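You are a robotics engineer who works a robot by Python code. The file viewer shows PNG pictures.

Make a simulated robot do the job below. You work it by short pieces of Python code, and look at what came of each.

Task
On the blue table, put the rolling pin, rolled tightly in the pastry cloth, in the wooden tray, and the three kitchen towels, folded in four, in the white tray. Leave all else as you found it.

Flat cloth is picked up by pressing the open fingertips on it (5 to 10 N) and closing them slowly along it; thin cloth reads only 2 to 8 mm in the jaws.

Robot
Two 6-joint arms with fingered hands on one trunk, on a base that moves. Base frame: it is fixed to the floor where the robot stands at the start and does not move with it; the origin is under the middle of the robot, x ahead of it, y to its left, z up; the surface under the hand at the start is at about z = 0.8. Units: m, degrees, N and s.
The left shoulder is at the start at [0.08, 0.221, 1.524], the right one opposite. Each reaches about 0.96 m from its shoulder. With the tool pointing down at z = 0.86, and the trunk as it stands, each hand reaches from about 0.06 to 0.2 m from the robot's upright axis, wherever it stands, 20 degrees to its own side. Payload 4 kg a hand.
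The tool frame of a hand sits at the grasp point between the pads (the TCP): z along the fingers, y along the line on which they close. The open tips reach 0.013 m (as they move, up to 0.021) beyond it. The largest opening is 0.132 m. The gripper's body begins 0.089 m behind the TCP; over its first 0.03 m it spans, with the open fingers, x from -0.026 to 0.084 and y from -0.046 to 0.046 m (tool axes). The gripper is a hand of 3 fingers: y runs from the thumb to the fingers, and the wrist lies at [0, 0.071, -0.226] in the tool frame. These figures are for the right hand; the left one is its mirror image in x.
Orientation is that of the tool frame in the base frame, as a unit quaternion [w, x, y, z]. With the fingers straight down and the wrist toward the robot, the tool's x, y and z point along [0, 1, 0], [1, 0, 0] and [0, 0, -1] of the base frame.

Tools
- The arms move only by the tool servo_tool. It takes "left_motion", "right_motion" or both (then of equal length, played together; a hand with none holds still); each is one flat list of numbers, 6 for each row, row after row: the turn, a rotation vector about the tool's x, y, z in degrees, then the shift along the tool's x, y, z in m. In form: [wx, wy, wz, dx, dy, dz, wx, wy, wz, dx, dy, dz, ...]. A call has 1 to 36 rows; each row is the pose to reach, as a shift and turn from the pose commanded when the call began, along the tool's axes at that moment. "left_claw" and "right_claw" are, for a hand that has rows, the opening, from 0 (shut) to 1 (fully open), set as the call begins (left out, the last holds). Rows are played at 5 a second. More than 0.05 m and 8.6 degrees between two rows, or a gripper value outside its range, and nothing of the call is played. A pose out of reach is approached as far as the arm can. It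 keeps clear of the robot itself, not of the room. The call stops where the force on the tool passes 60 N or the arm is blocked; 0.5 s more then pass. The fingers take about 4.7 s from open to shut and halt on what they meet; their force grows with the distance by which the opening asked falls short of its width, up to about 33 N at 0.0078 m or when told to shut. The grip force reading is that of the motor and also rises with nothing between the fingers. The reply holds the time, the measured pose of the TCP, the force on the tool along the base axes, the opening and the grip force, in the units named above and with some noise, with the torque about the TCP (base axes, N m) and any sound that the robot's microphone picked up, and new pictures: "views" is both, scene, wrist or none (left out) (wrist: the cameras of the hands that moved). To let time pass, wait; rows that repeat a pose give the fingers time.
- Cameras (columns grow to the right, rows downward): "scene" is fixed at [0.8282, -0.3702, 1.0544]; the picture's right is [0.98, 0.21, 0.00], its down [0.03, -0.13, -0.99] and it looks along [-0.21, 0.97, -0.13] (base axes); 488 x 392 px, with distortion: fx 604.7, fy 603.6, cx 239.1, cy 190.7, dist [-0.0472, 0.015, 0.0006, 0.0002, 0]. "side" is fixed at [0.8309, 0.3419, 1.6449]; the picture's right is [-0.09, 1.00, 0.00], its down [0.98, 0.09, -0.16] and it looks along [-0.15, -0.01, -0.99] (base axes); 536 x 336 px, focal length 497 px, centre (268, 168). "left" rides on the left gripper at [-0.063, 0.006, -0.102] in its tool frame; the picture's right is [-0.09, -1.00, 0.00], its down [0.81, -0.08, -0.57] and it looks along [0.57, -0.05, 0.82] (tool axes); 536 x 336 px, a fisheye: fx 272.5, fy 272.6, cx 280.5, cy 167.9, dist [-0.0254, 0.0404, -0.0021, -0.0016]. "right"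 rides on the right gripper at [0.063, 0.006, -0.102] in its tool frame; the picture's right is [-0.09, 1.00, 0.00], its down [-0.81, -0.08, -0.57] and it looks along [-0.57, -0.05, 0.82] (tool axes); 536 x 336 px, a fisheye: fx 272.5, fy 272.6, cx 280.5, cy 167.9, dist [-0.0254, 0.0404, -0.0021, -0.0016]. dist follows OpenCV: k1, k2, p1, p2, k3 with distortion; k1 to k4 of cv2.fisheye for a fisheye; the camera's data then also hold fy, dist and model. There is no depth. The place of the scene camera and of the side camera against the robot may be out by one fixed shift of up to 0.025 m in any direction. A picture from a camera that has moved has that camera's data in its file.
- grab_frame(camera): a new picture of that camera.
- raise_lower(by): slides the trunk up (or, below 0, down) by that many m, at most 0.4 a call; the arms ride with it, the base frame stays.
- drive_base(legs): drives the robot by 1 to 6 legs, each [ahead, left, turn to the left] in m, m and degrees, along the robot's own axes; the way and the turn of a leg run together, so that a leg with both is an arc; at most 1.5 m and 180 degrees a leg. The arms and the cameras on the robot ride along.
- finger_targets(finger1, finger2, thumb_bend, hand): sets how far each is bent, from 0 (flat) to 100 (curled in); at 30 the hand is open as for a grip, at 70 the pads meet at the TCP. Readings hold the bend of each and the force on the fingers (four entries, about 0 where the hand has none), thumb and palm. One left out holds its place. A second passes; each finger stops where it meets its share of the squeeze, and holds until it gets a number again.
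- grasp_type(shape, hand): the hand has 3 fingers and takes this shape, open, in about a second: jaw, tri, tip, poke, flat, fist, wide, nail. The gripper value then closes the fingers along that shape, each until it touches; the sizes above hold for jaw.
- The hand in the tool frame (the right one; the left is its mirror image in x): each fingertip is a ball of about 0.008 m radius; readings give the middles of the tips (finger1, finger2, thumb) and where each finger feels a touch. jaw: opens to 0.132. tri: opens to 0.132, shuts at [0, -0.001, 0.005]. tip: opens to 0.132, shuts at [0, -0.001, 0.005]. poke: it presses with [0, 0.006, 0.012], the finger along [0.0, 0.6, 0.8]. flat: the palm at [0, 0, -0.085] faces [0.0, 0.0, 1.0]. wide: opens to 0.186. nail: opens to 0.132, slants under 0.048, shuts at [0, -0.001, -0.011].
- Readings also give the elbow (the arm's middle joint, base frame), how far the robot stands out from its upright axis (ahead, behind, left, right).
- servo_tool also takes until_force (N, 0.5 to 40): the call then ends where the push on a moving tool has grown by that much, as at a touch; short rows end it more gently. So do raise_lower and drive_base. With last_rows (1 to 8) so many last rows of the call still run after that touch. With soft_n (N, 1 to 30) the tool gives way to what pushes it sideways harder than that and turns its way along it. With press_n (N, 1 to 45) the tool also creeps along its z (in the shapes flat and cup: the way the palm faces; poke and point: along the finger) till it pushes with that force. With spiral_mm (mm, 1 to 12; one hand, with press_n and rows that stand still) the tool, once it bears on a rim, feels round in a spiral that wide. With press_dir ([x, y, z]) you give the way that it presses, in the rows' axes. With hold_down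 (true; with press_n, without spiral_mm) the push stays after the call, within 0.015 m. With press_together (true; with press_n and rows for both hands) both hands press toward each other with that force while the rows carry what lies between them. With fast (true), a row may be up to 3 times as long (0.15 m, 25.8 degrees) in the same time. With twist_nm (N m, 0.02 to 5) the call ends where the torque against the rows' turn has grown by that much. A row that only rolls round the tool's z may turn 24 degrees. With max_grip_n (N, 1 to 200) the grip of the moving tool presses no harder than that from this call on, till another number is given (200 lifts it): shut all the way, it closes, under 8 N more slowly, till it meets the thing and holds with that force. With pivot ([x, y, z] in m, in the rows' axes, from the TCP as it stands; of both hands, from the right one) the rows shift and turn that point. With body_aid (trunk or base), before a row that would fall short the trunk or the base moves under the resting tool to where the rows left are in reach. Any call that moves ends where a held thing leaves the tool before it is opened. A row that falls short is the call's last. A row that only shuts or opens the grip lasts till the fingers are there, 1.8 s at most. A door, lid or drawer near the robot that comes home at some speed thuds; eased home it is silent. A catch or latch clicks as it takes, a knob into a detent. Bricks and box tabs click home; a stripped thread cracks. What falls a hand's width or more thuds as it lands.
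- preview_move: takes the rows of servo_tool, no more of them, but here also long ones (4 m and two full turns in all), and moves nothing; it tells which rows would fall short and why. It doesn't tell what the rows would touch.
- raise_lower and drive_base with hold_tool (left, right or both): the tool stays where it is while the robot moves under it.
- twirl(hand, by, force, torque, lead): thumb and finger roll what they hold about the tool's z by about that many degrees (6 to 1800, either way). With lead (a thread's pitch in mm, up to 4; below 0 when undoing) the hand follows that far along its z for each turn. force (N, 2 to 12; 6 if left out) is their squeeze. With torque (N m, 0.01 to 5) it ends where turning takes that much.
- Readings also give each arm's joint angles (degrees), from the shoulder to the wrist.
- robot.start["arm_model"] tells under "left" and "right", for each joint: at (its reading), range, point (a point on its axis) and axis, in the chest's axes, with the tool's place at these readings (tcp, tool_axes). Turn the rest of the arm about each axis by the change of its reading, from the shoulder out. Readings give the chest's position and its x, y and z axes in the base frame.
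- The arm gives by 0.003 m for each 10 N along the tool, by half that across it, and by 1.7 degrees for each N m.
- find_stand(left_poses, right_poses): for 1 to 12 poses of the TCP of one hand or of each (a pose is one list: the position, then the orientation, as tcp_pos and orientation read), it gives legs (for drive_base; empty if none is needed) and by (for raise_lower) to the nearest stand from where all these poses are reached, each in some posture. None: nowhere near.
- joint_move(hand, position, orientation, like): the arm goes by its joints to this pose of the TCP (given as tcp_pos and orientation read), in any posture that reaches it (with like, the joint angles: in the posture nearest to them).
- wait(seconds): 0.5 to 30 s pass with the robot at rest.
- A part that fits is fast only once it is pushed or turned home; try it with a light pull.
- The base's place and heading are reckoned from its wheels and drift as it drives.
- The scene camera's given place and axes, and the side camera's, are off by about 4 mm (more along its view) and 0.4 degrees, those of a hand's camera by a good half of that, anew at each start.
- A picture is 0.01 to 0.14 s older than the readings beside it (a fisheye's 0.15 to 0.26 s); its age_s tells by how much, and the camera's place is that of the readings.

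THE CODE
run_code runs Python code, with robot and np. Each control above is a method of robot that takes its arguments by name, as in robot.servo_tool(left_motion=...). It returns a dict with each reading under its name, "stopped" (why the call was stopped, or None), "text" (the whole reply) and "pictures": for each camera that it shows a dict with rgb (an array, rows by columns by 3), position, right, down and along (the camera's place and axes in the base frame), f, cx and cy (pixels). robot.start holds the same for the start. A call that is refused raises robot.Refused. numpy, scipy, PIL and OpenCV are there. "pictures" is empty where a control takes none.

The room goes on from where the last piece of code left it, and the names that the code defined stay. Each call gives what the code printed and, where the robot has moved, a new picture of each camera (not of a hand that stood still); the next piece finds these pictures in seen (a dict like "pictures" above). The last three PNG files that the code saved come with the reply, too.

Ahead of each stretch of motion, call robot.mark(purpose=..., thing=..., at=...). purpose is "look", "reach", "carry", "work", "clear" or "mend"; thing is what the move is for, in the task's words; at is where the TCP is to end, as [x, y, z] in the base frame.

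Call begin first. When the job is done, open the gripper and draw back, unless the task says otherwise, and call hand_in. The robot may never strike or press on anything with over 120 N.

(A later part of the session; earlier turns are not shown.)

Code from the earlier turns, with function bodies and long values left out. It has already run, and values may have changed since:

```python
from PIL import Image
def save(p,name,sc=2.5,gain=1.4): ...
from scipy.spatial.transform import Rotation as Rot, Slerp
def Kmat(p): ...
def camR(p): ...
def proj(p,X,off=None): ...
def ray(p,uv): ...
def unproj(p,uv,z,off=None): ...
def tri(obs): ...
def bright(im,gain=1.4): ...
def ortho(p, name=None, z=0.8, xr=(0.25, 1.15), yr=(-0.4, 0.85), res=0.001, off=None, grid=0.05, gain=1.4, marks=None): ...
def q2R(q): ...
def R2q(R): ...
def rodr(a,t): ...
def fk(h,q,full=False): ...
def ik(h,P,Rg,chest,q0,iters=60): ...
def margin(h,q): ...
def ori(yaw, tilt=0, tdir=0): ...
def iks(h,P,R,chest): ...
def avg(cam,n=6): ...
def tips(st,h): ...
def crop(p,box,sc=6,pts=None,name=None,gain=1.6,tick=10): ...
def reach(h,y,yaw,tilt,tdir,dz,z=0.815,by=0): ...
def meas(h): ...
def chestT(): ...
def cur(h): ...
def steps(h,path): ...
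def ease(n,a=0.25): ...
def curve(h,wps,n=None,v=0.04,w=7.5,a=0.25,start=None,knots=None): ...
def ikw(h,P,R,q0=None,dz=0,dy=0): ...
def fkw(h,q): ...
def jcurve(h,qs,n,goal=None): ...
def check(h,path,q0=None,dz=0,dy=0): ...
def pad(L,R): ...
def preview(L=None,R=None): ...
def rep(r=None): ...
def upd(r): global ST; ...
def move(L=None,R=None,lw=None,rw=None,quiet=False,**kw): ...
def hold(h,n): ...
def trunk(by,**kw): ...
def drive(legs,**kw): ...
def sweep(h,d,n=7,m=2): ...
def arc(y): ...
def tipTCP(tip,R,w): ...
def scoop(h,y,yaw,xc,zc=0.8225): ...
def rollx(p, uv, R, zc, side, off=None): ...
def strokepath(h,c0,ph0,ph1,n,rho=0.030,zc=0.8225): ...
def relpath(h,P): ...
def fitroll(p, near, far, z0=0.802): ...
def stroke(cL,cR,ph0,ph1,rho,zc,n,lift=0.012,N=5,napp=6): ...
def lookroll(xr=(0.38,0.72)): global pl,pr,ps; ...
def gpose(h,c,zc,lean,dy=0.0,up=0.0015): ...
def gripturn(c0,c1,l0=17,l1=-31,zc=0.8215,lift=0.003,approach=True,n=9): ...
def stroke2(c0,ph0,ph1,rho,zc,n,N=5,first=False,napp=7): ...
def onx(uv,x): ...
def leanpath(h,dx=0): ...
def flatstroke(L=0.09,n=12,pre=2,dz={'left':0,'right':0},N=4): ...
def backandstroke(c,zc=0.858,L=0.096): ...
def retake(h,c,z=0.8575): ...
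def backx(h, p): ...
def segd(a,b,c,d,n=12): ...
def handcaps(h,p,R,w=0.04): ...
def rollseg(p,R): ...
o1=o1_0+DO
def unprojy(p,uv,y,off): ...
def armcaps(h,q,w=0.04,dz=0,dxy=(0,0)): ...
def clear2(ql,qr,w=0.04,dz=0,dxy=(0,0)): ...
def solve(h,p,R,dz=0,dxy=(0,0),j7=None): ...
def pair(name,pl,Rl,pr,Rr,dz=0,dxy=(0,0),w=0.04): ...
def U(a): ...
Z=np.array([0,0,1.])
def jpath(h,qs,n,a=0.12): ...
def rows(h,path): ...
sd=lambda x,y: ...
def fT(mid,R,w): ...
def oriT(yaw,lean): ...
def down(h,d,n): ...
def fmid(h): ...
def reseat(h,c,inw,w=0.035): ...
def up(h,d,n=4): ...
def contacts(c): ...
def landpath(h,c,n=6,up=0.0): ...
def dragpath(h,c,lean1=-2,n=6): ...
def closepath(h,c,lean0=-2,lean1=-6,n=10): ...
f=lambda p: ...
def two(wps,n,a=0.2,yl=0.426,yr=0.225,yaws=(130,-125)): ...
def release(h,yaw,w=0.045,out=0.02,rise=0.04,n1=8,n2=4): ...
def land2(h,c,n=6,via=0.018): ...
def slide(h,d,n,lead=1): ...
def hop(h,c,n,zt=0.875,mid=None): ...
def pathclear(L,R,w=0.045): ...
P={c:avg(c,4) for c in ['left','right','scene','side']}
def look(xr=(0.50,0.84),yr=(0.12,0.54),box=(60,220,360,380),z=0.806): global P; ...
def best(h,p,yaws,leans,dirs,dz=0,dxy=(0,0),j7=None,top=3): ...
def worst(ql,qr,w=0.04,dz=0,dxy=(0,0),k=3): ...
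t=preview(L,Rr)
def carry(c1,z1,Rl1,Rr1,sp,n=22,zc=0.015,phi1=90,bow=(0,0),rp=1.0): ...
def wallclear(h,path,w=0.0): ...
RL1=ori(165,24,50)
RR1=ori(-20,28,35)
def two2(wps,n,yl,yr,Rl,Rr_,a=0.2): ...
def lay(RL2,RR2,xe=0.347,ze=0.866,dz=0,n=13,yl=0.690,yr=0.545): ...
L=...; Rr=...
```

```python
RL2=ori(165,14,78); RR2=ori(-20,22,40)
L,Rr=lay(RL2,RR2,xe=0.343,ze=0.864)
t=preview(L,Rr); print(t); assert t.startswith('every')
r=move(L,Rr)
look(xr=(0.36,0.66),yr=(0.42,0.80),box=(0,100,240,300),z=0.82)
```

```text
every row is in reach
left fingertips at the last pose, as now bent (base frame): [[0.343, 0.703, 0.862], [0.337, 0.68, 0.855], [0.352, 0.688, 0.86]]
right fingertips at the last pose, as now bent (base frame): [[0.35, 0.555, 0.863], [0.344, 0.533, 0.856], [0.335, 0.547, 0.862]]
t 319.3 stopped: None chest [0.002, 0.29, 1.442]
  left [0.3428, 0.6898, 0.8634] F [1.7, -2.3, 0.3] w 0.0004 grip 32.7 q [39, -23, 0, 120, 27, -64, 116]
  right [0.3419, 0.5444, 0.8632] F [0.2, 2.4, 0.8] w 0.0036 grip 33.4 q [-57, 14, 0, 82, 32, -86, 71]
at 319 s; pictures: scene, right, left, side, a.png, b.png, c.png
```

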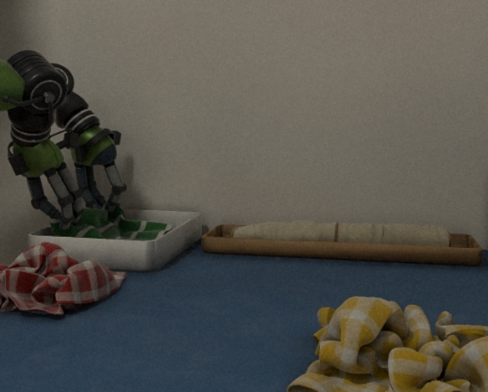

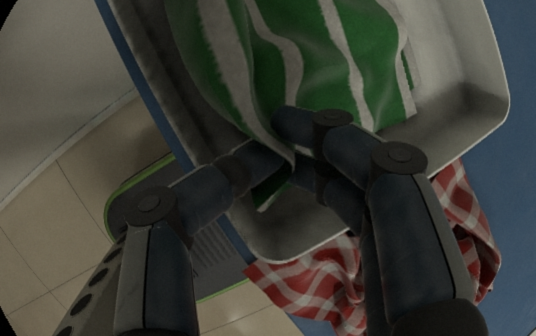

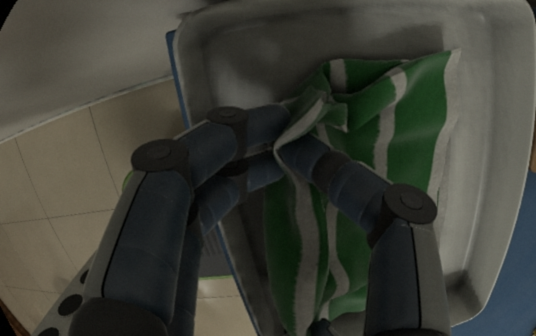

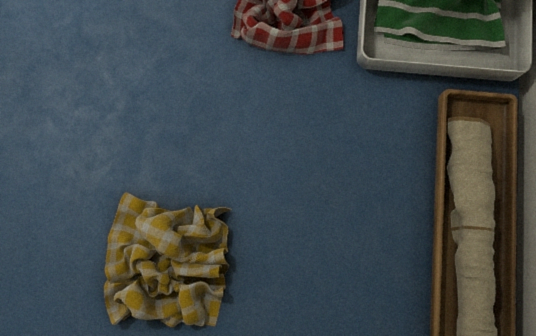

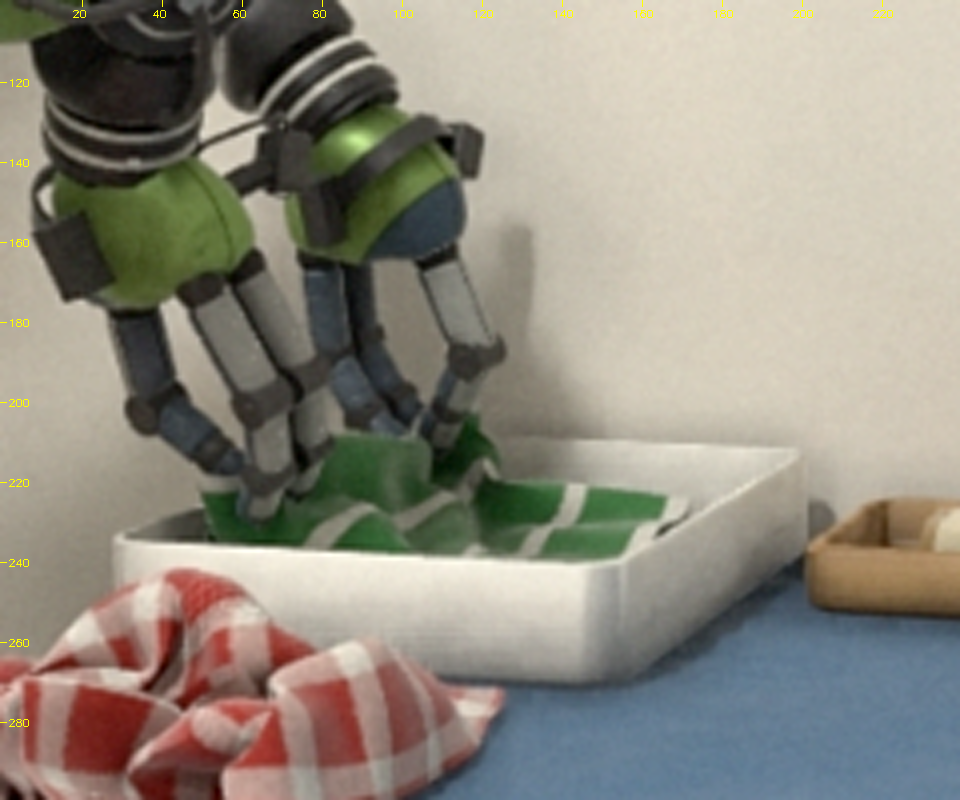

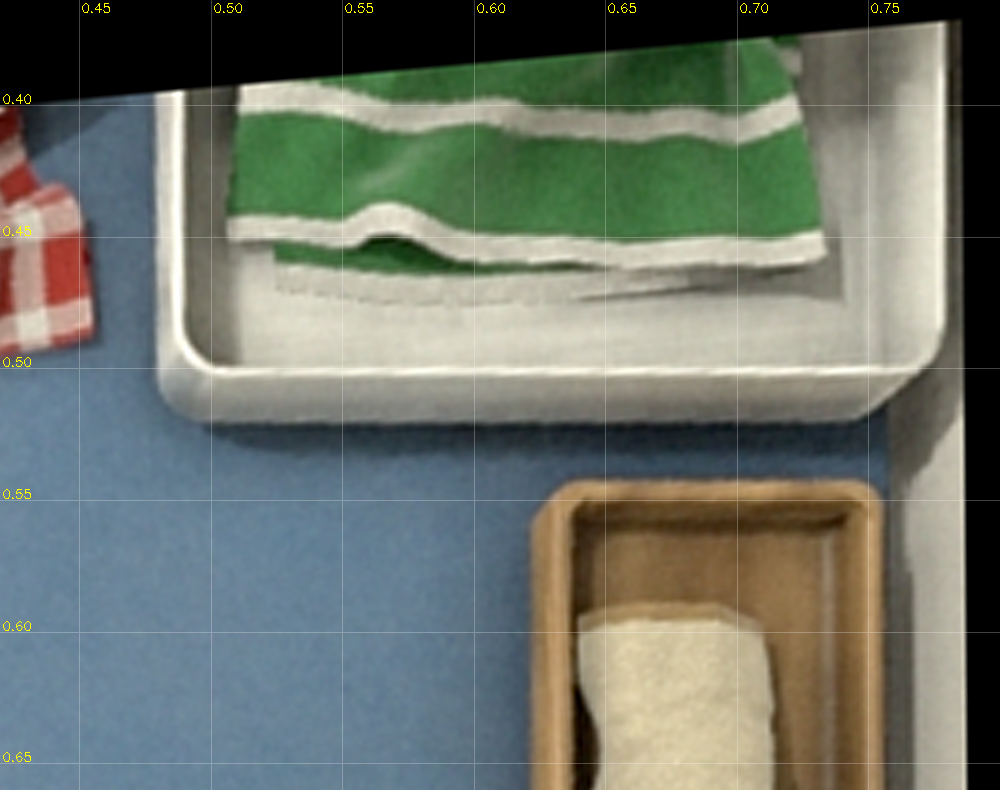

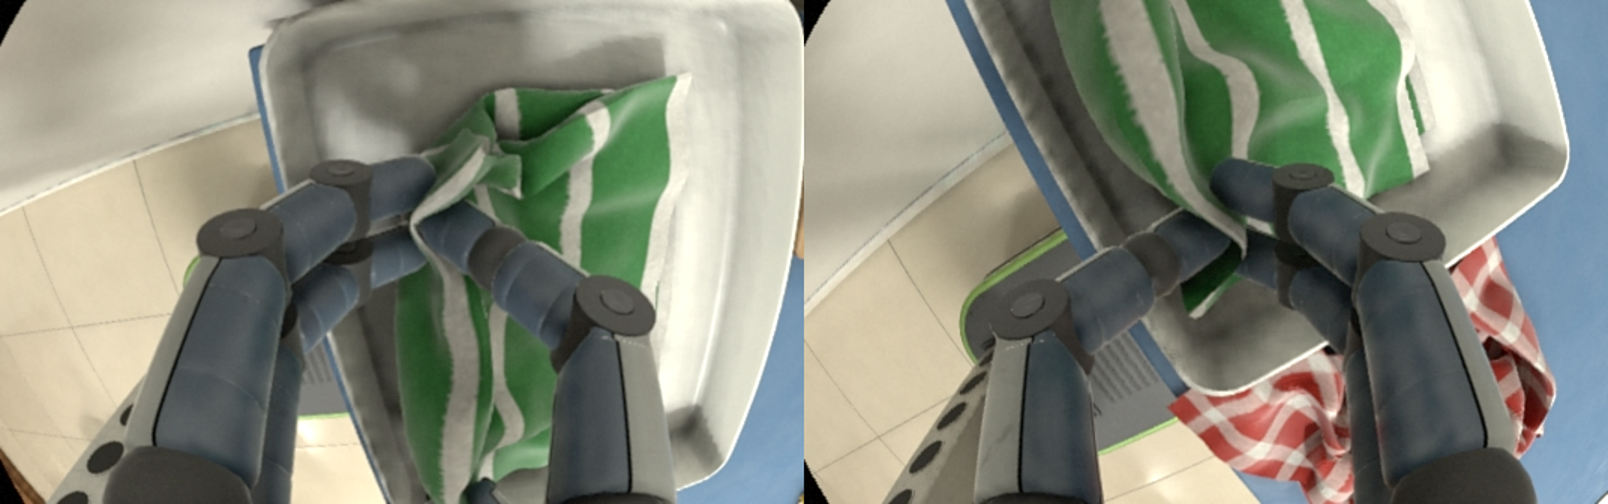

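```python
print('bend L',unproj(P['left'],[(325,62),(338,60),(405,62)],0.815).round(3))
print('floor edges',unproj(P['left'],[(212,30),(212,90),(500,30),(490,200)],0.808).round(3))
print('rim',unproj(P['left'],[(175,50),(190,150),(535,60)],0.85).round(3),unproj(P['right'],[(110,0),(190,150),(262,258),(508,110)],0.85).round(3))
crop(P['left'],(200,0,536,336),3,name='a.png',gain=2.2,tick=20); crop(P['right'],(100,0,536,300),3,name='b.png',gain=2.2,tick=20)
```

```text
bend L [[0.377 0.726 0.815]
 [0.385 0.726 0.815]
 [0.429 0.721 0.815]]
floor edges [[0.313 0.759 0.808]
 [0.306 0.721 0.808]
 [0.524 0.744 0.808]
 [0.523 0.597 0.808]]
rim [[0.302 0.746 0.85 ]
 [0.298 0.696 0.85 ]
 [0.514 0.722 0.85 ]] [[0.304 0.653 0.85 ]
 [0.305 0.564 0.85 ]
 [0.306 0.492 0.85 ]
 [0.513 0.488 0.85 ]]
at 319 s; pictures: a.png, b.png
```

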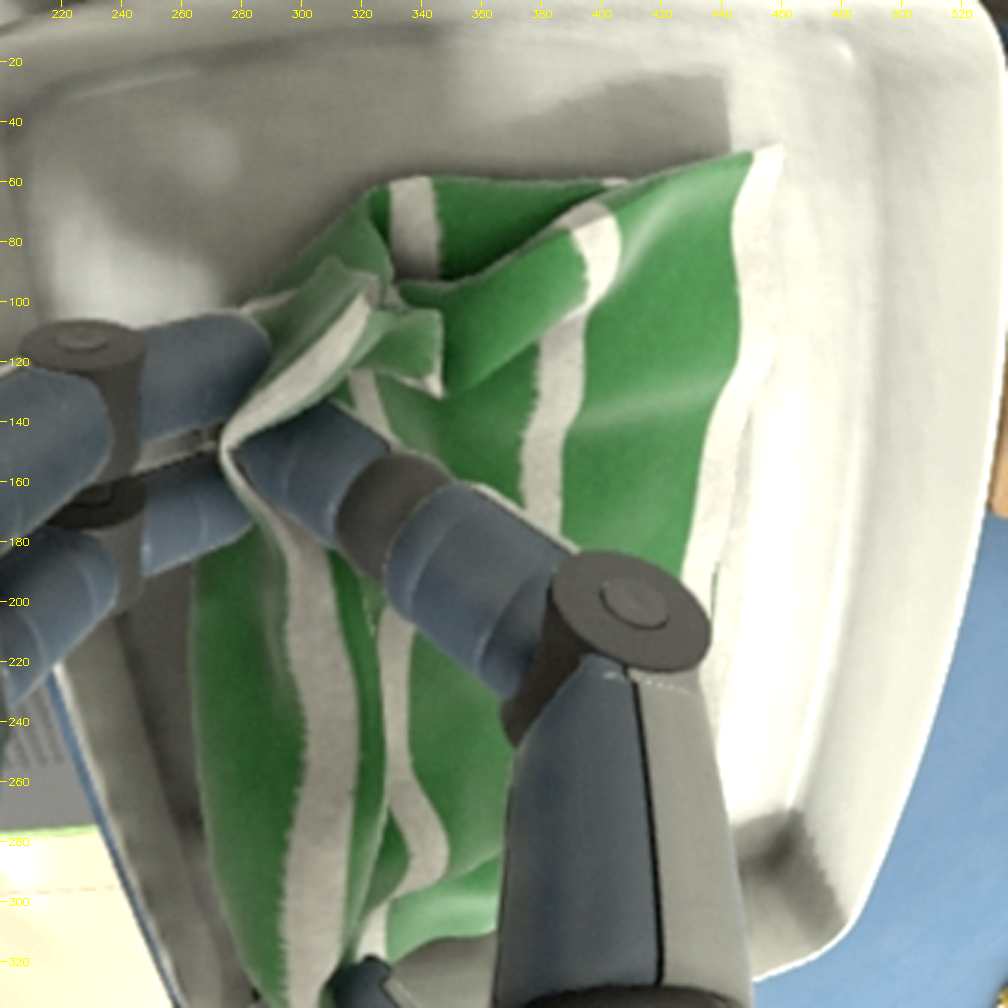

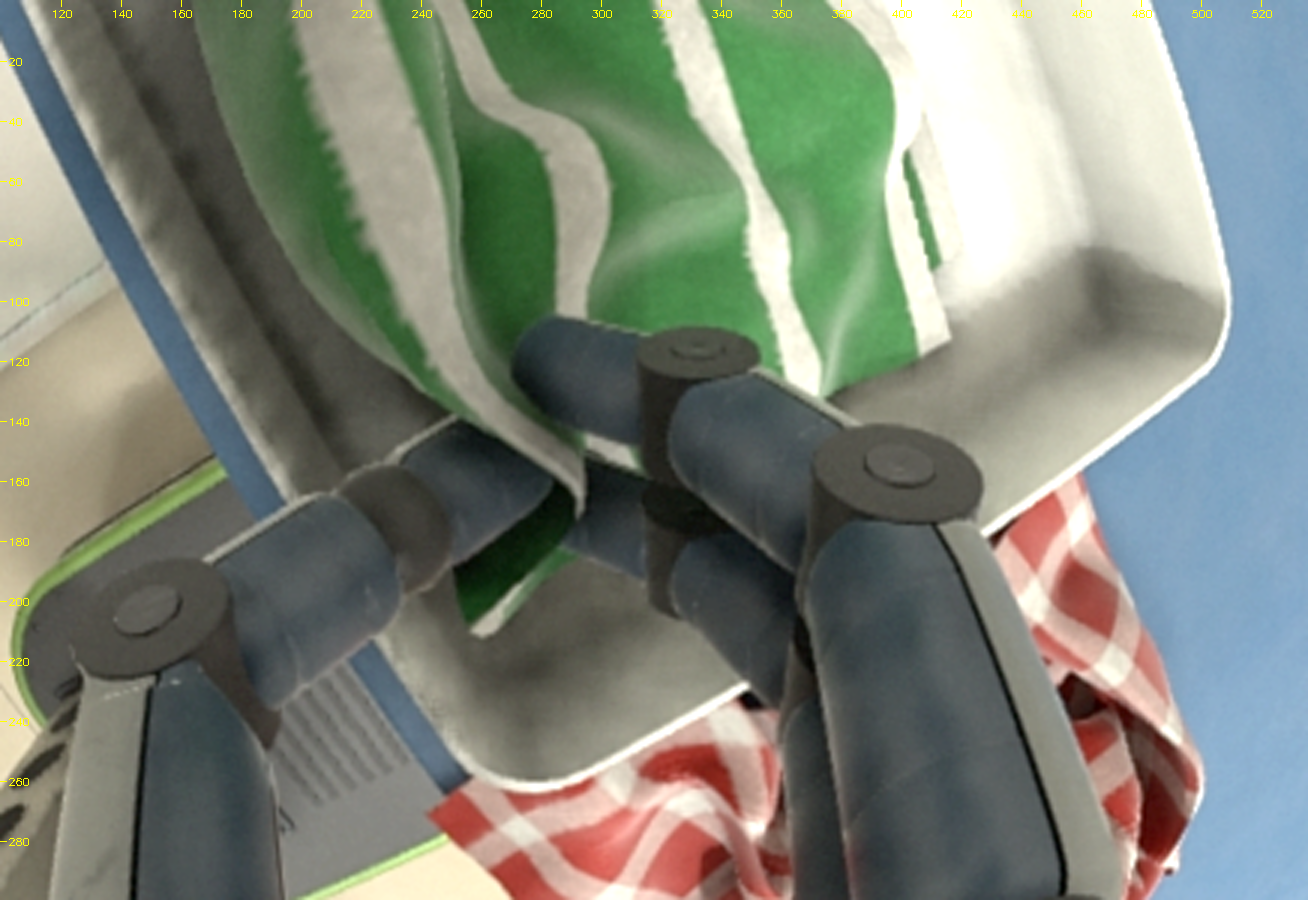

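```python
pl,_=cur('left'); pr,_=cur('right')
def rel2(h,d0,d1,n1=6,n2=5):
    p,R=cur(h); d0=np.array(d0,float); d1=np.array(d1,float)
    return [(p+d0*min(1,(i+1)/3),R) for i in range(n1)]+[(p+d0+d1*u,R) for u in ease(n2,0.25)]
L=rel2('left',[0.003,0,-0.004],[0.02,0,0.04]); Rr=rel2('right',[0.003,0,0.0],[0.02,0,0.04])
t=preview(L,Rr); print(t); assert t.startswith('every')
robot.mark(purpose='clear',thing='green kitchen towel',at=L[-1][0].round(3).tolist())
r=move(L,Rr,lw=0.028,rw=0.028)
look(xr=(0.36,0.66),yr=(0.42,0.80),box=(0,100,240,300),z=0.82)
```

```text
every row is in reach
left fingertips at the last pose, as now bent (base frame): [[0.366, 0.703, 0.898], [0.36, 0.68, 0.891], [0.375, 0.688, 0.896]]
right fingertips at the last pose, as now bent (base frame): [[0.373, 0.555, 0.903], [0.366, 0.533, 0.896], [0.358, 0.547, 0.902]]
t 322.1 stopped: None chest [0.002, 0.29, 1.442]
  left [0.3659, 0.6896, 0.8992] F [1.4, -0.9, -0.7] w 0.0283 grip 0.1 q [35, -20, 0, 123, 24, -69, 123]
  right [0.365, 0.5441, 0.904] F [-0.6, 0.3, 0.3] w 0.0287 grip 0.1 q [-54, 16, 0, 85, 33, -92, 72]
at 322 s; pictures: scene, right, left, side, a.png, b.png, c.png
```

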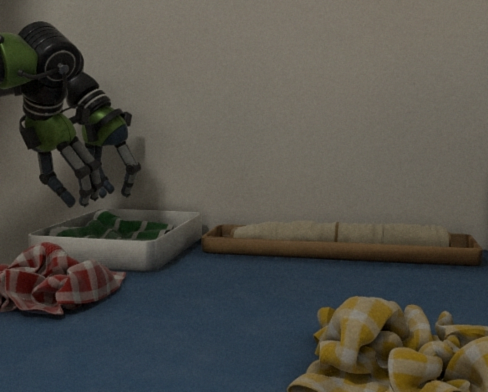

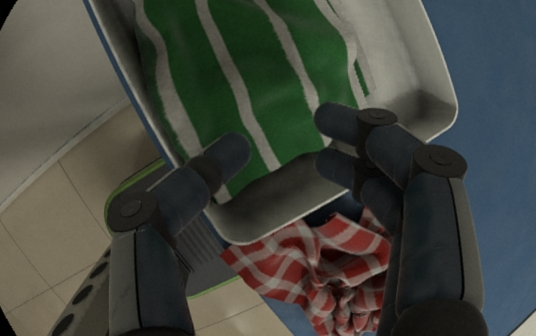

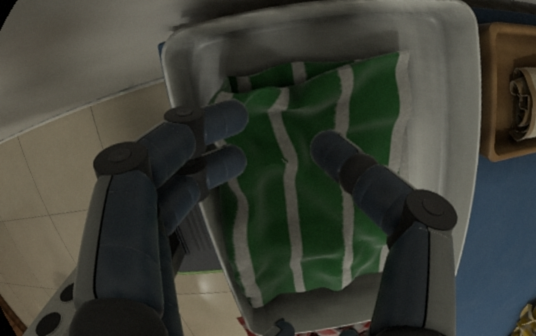

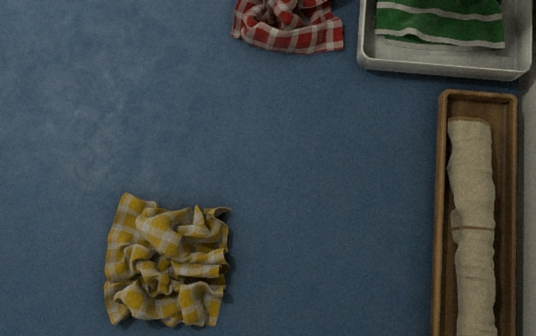

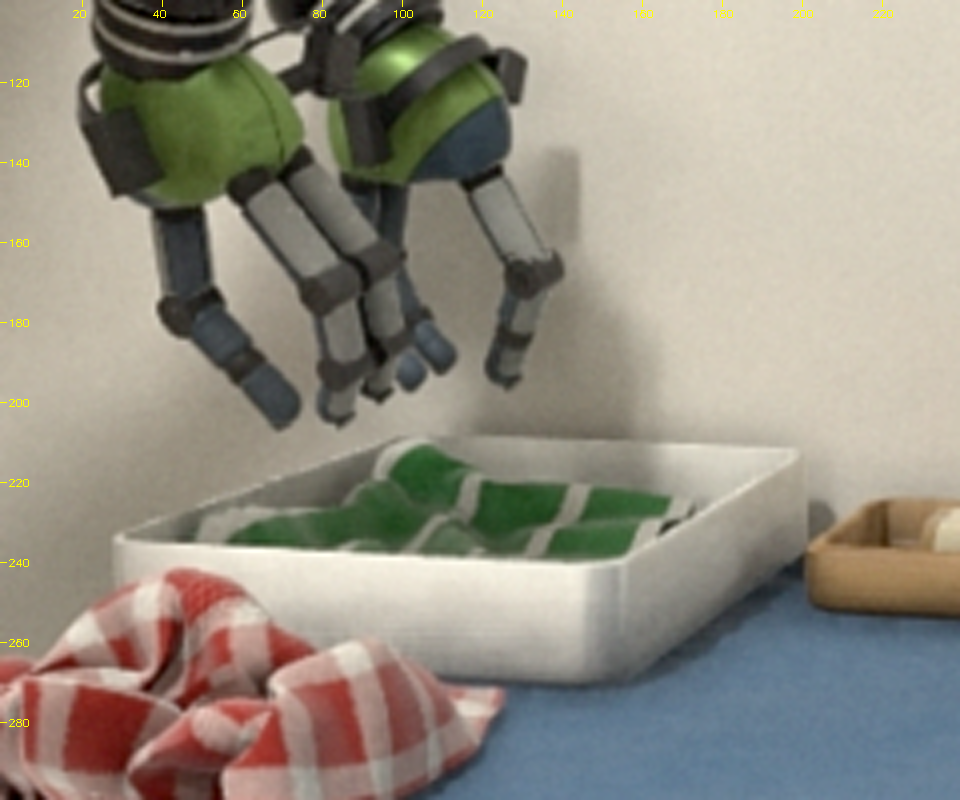

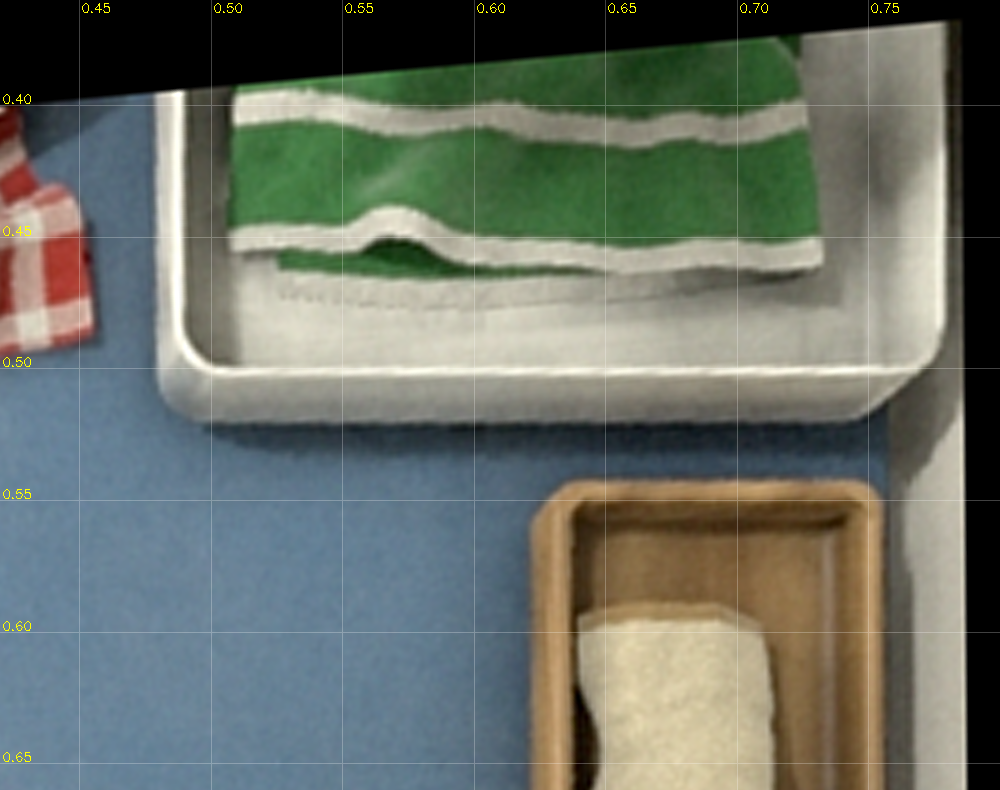

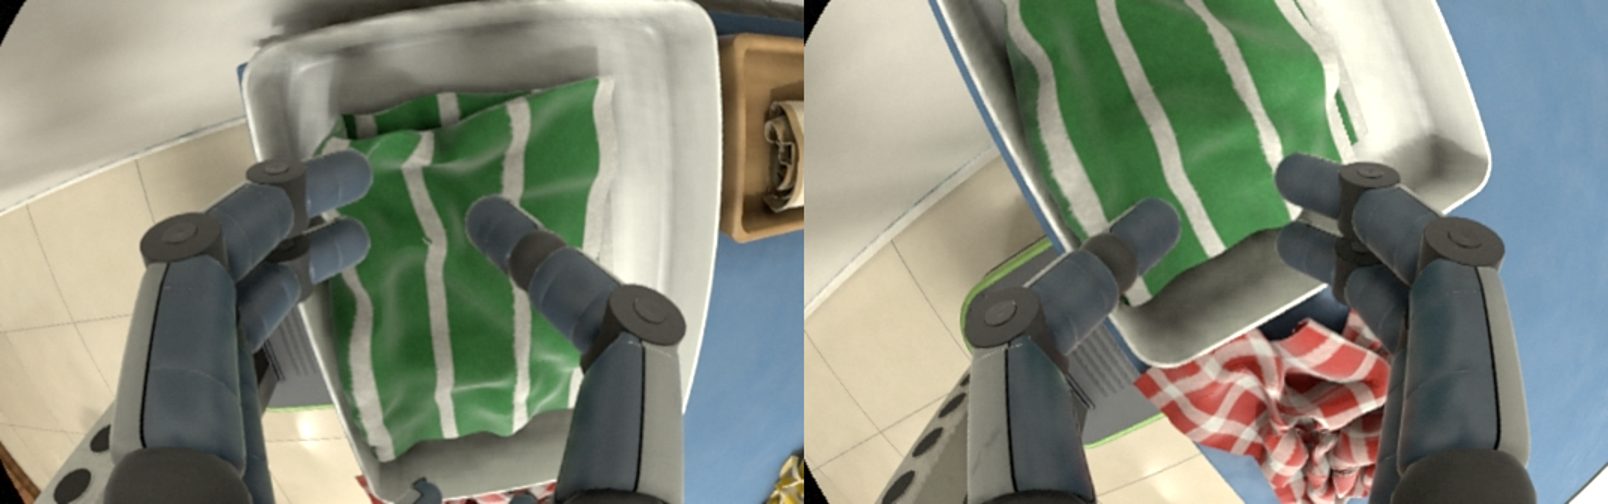

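```python
P['side']=avg('side',10); P['scene']=avg('scene',8)
ortho(P['side'],'a.png',z=0.806,xr=(0.38,0.54),yr=(0.21,0.50),res=0.00025,off=o1,grid=0.02,gain=1.8)
crop(P['scene'],(0,230,140,330),8,name='b.png',gain=2.4,tick=10)
ortho(P['right'],'c.png',z=0.806,xr=(0.25,0.54),yr=(0.21,0.52),res=0.0003,grid=0.02,gain=2.2)
```

```text
at 322 s; pictures: a.png, b.png, c.png
```

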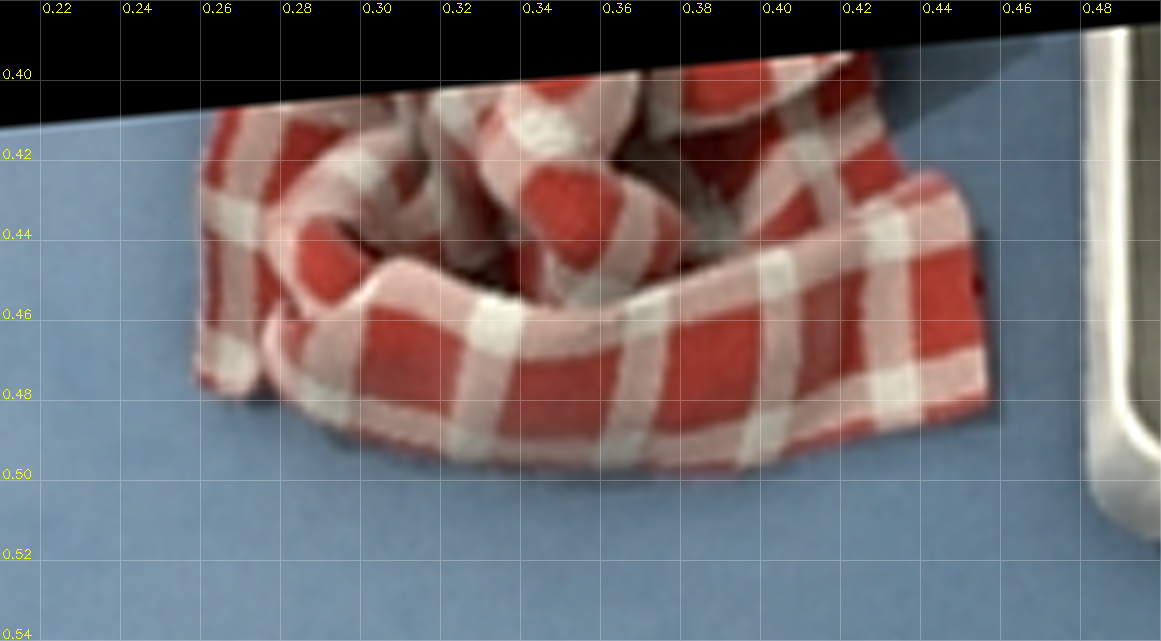

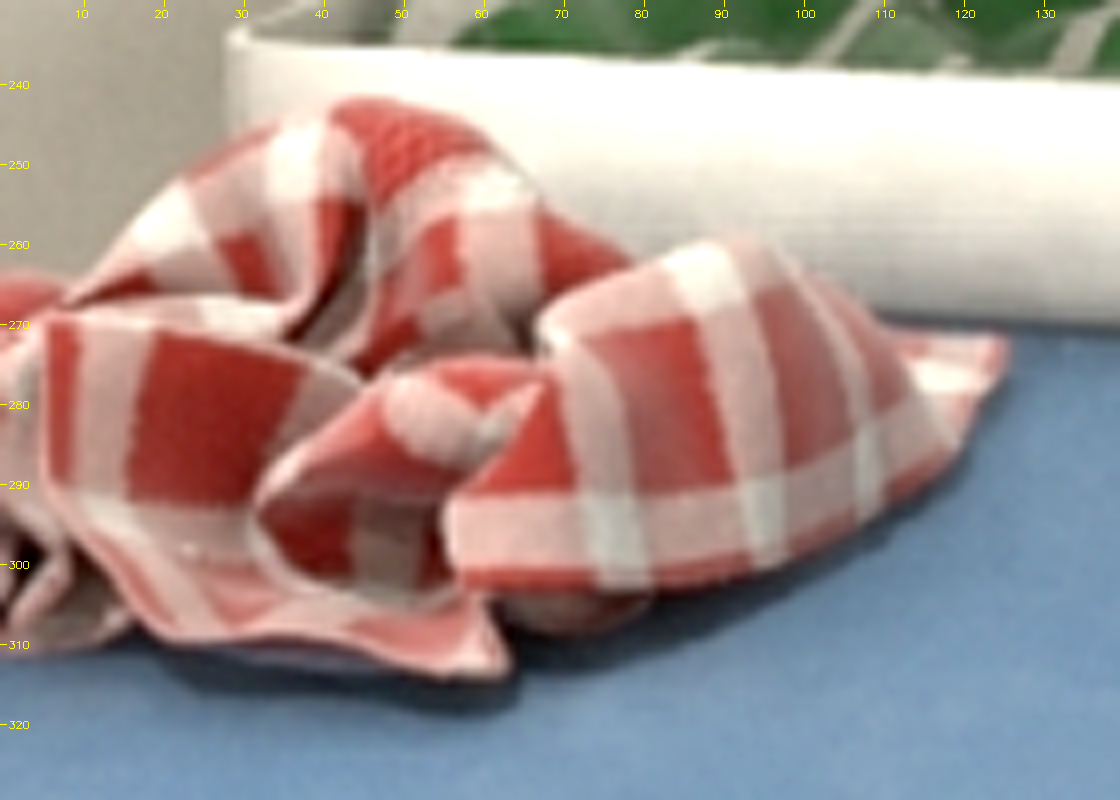

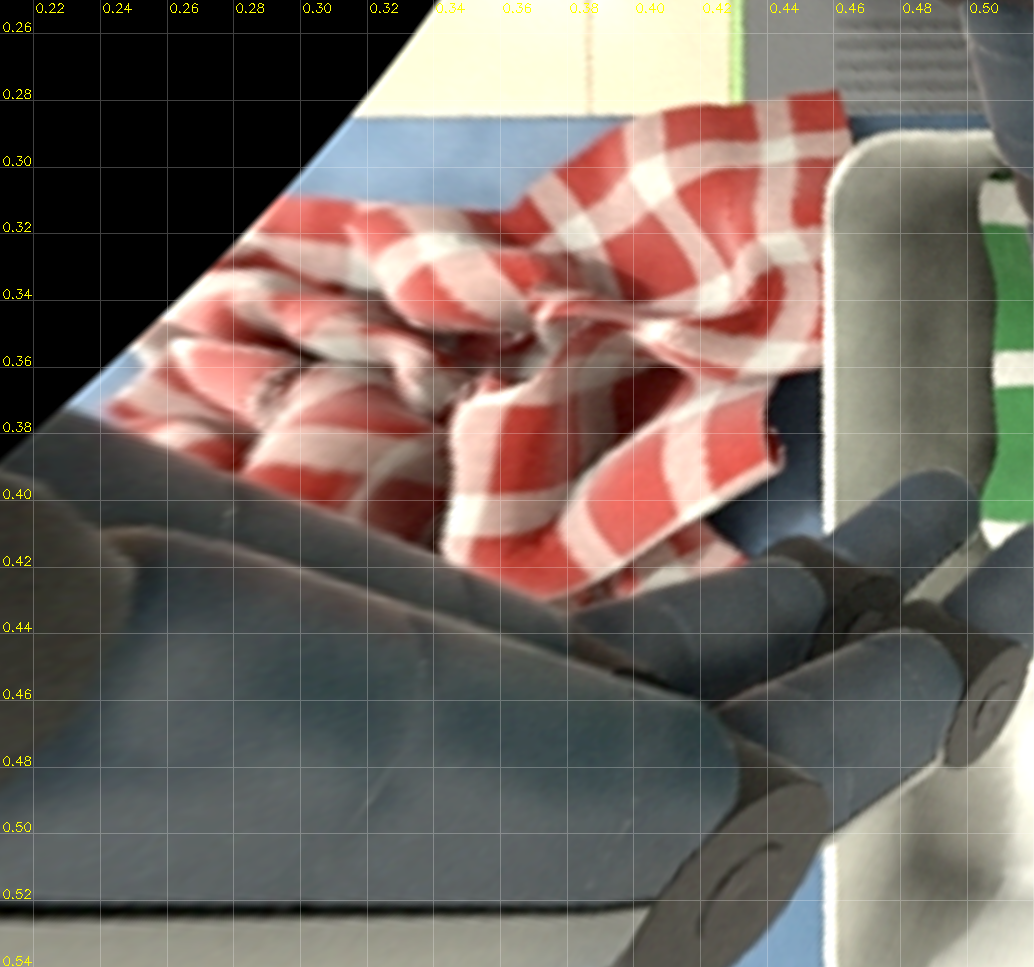

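```python
C={'left':dict(mid=np.array([0.469,0.439,0.811]),yaw=157,w=0.04,lean=12),'right':dict(mid=np.array([0.458,0.2685,0.811]),yaw=-110,w=0.04,lean=18)}
def hoverpose(c,h=0.06): R=oriT(c['yaw'],c['lean']); return fT(c['mid'],R,c['w'])+h*Z,R
hl=hoverpose(C['left']); hr=hoverpose(C['right'])
p0,R0=cur('left'); p1,R1=cur('right')
def viaR(R0,R1,u): return Slerp([0,1],Rot.from_matrix([R0,R1]))(u).as_matrix()
L=curve('left',[((p0+hl[0])/2+[0.02,0.01,0.03],viaR(R0,hl[1],0.5)),hl],n=15,a=0.2)
Rr=curve('right',[((p1+hr[0])/2+[0.03,-0.01,0.035],viaR(R1,hr[1],0.5)),hr],n=15,a=0.2)
print(check('left',L),check('right',Rr),pathclear(L,Rr,0.04),steps('right',Rr)); t=preview(L,Rr); print(t); assert t.startswith('every')
robot.mark(purpose='reach',thing='red kitchen towel',at=hl[0].round(3).tolist())
r=move(L,Rr,lw=0.04,rw=0.04)
P={c:avg(c,5) for c in ['left','right','scene','side']}
def fcont(c):
    R=oriT(c['yaw'],0); return [c['mid']+R@np.array(v) for v in ([0.012,0,0],[-0.012,0,0],[0,-c['w']-0.016,0])]
a=ortho(P['left'],None,z=0.806,xr=(0.39,0.53),yr=(0.36,0.50),res=0.00025,grid=0.02,gain=2,marks=fcont(C['left']))
b=ortho(P['right'],None,z=0.806,xr=(0.39,0.53),yr=(0.22,0.36),res=0.00025,grid=0.02,gain=2,marks=fcont(C['right']))
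Image.fromarray(np.hstack([b[:560,:560],a[:560,:560]])).save('a.png')
Image.fromarray(np.hstack([bright(P['left']['rgb'],2),bright(P['right']['rgb'],2)])).resize((1608,504)).save('c.png')
```

```text
err 0.0001 margin 13 q [-7, -11, 0, 110, 17, -50, 159] err 0.0001 margin 23 q [-15, -4, 0, 102, 49, -66, 118] [0.019 0.027 0.04  0.054 0.068 0.074 0.072 0.071 0.069 0.068 0.067 0.067
 0.066 0.066 0.066] (np.float64(0.02662392736843033), np.float64(7.186205418970733))
every row is in reach
left fingertips at the last pose, as now bent (base frame): [[0.479, 0.447, 0.872], [0.469, 0.425, 0.872], [0.514, 0.419, 0.883]]
right fingertips at the last pose, as now bent (base frame): [[0.471, 0.269, 0.873], [0.448, 0.277, 0.873], [0.474, 0.313, 0.888]]
t 326.3 stopped: None chest [0.003, 0.289, 1.442]
  left [0.4932, 0.4273, 0.8824] F [1.3, -0.2, 0.4] w 0.0395 grip 0.1 q [-7, -12, 0, 111, 16, -50, 159]
  right [0.4659, 0.2911, 0.8844] F [-0.4, 0.4, 0.3] w 0.0399 grip 0.1 q [-16, -5, 0, 103, 49, -66, 118]
at 326 s; pictures: scene, right, left, side, a.png, c.png
```

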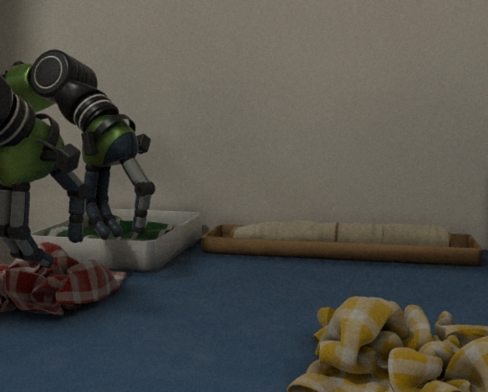

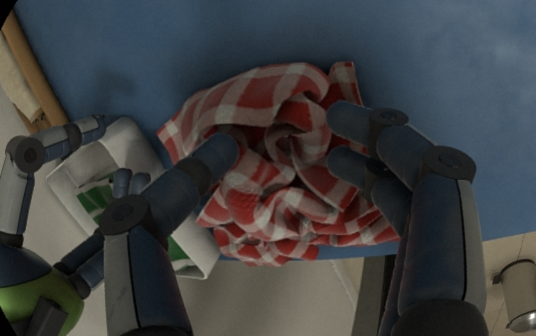

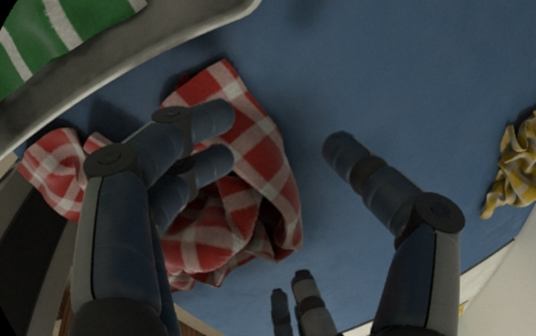

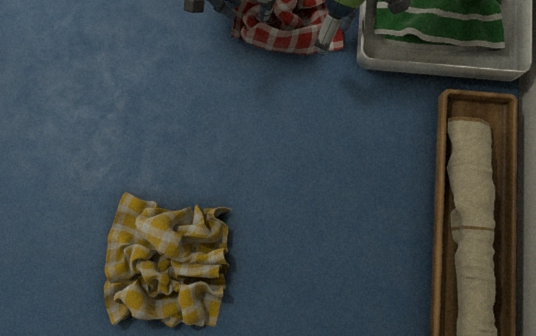

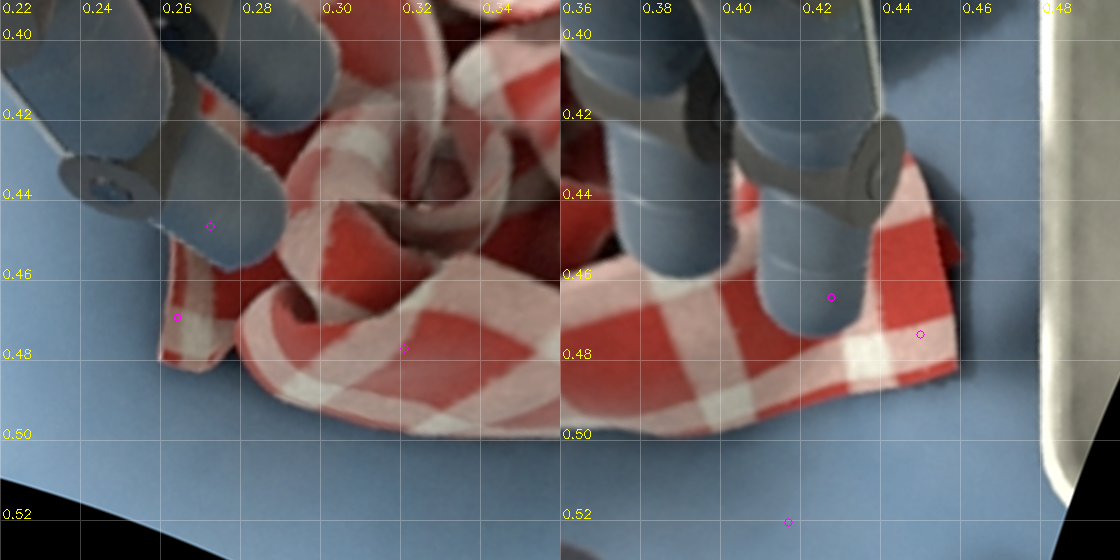

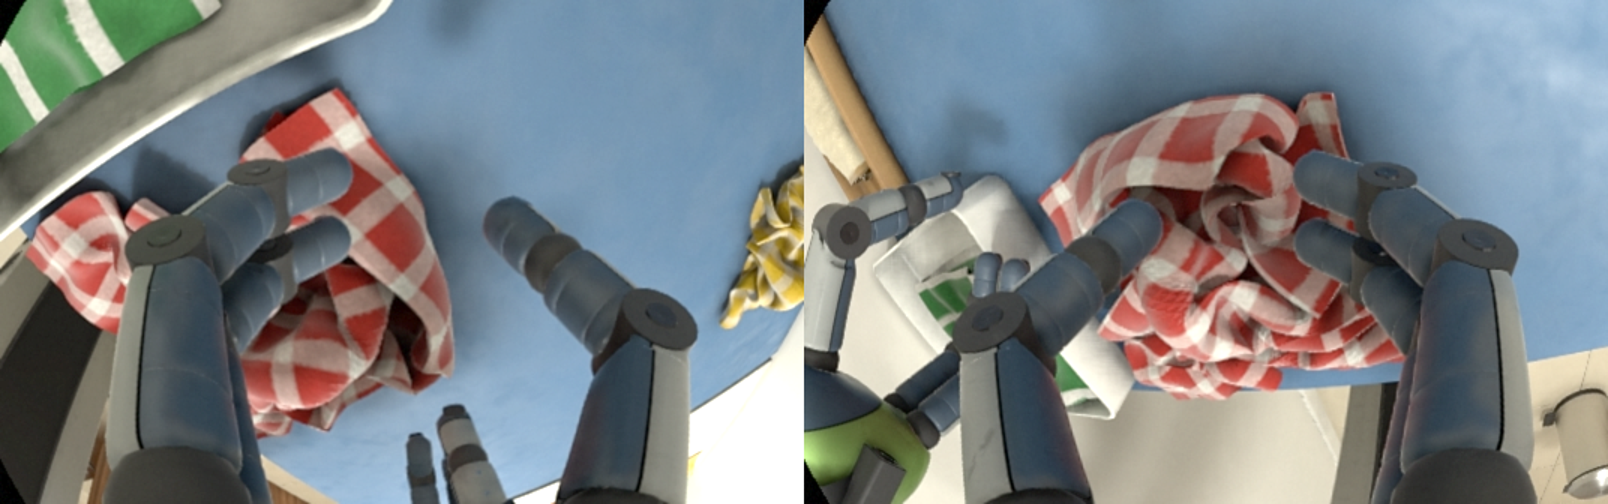

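```python
C['right']['mid']=np.array([0.457,0.2705,0.811])
def land3(h,c,n=6):
    R=oriT(c['yaw'],c['lean']); p=fT(c['mid'],R,c['w']); return curve(h,[(p,R)],n=n)
L=land3('left',C['left']); Rr=land3('right',C['right'])
t=preview(L,Rr); assert t.startswith('every'),t
r=move(L,Rr)
robot.mark(purpose='work',thing='red kitchen towel',at=[0.58,0.43,0.822])
r=move(slide('left',[0.092,0.002,0],9,2),slide('right',[0.092,-0.065,0],9,2),press_n=6)
look(xr=(0.38,0.66),yr=(0.14,0.52),box=(0,200,260,380))
```

```text
t 328.6 stopped: None chest [0.003, 0.289, 1.442]
  left [0.4935, 0.4283, 0.8218] F [1.1, -0.1, 1.3] w 0.0395 grip 0.0 q [-7, -11, 0, 101, 20, -40, 155]
  right [0.4651, 0.293, 0.8248] F [-0.5, 0.0, 1.2] w 0.0399 grip 0.1 q [-16, -4, 0, 93, 53, -59, 109]
t 331.5 stopped: None chest [0.002, 0.289, 1.443]
  left [0.5848, 0.4305, 0.8202] F [0.5, 0.0, 1.8] w 0.0403 grip 0.0 q [-5, 3, 0, 86, 22, -40, 152]
  right [0.558, 0.2314, 0.8227] F [-1.9, 2.2, 12.3] w 0.0399 grip 0.1 q [-5, 8, 0, 78, 57, -67, 100]
at 331 s; pictures: scene, right, left, side, a.png, b.png, c.png
```

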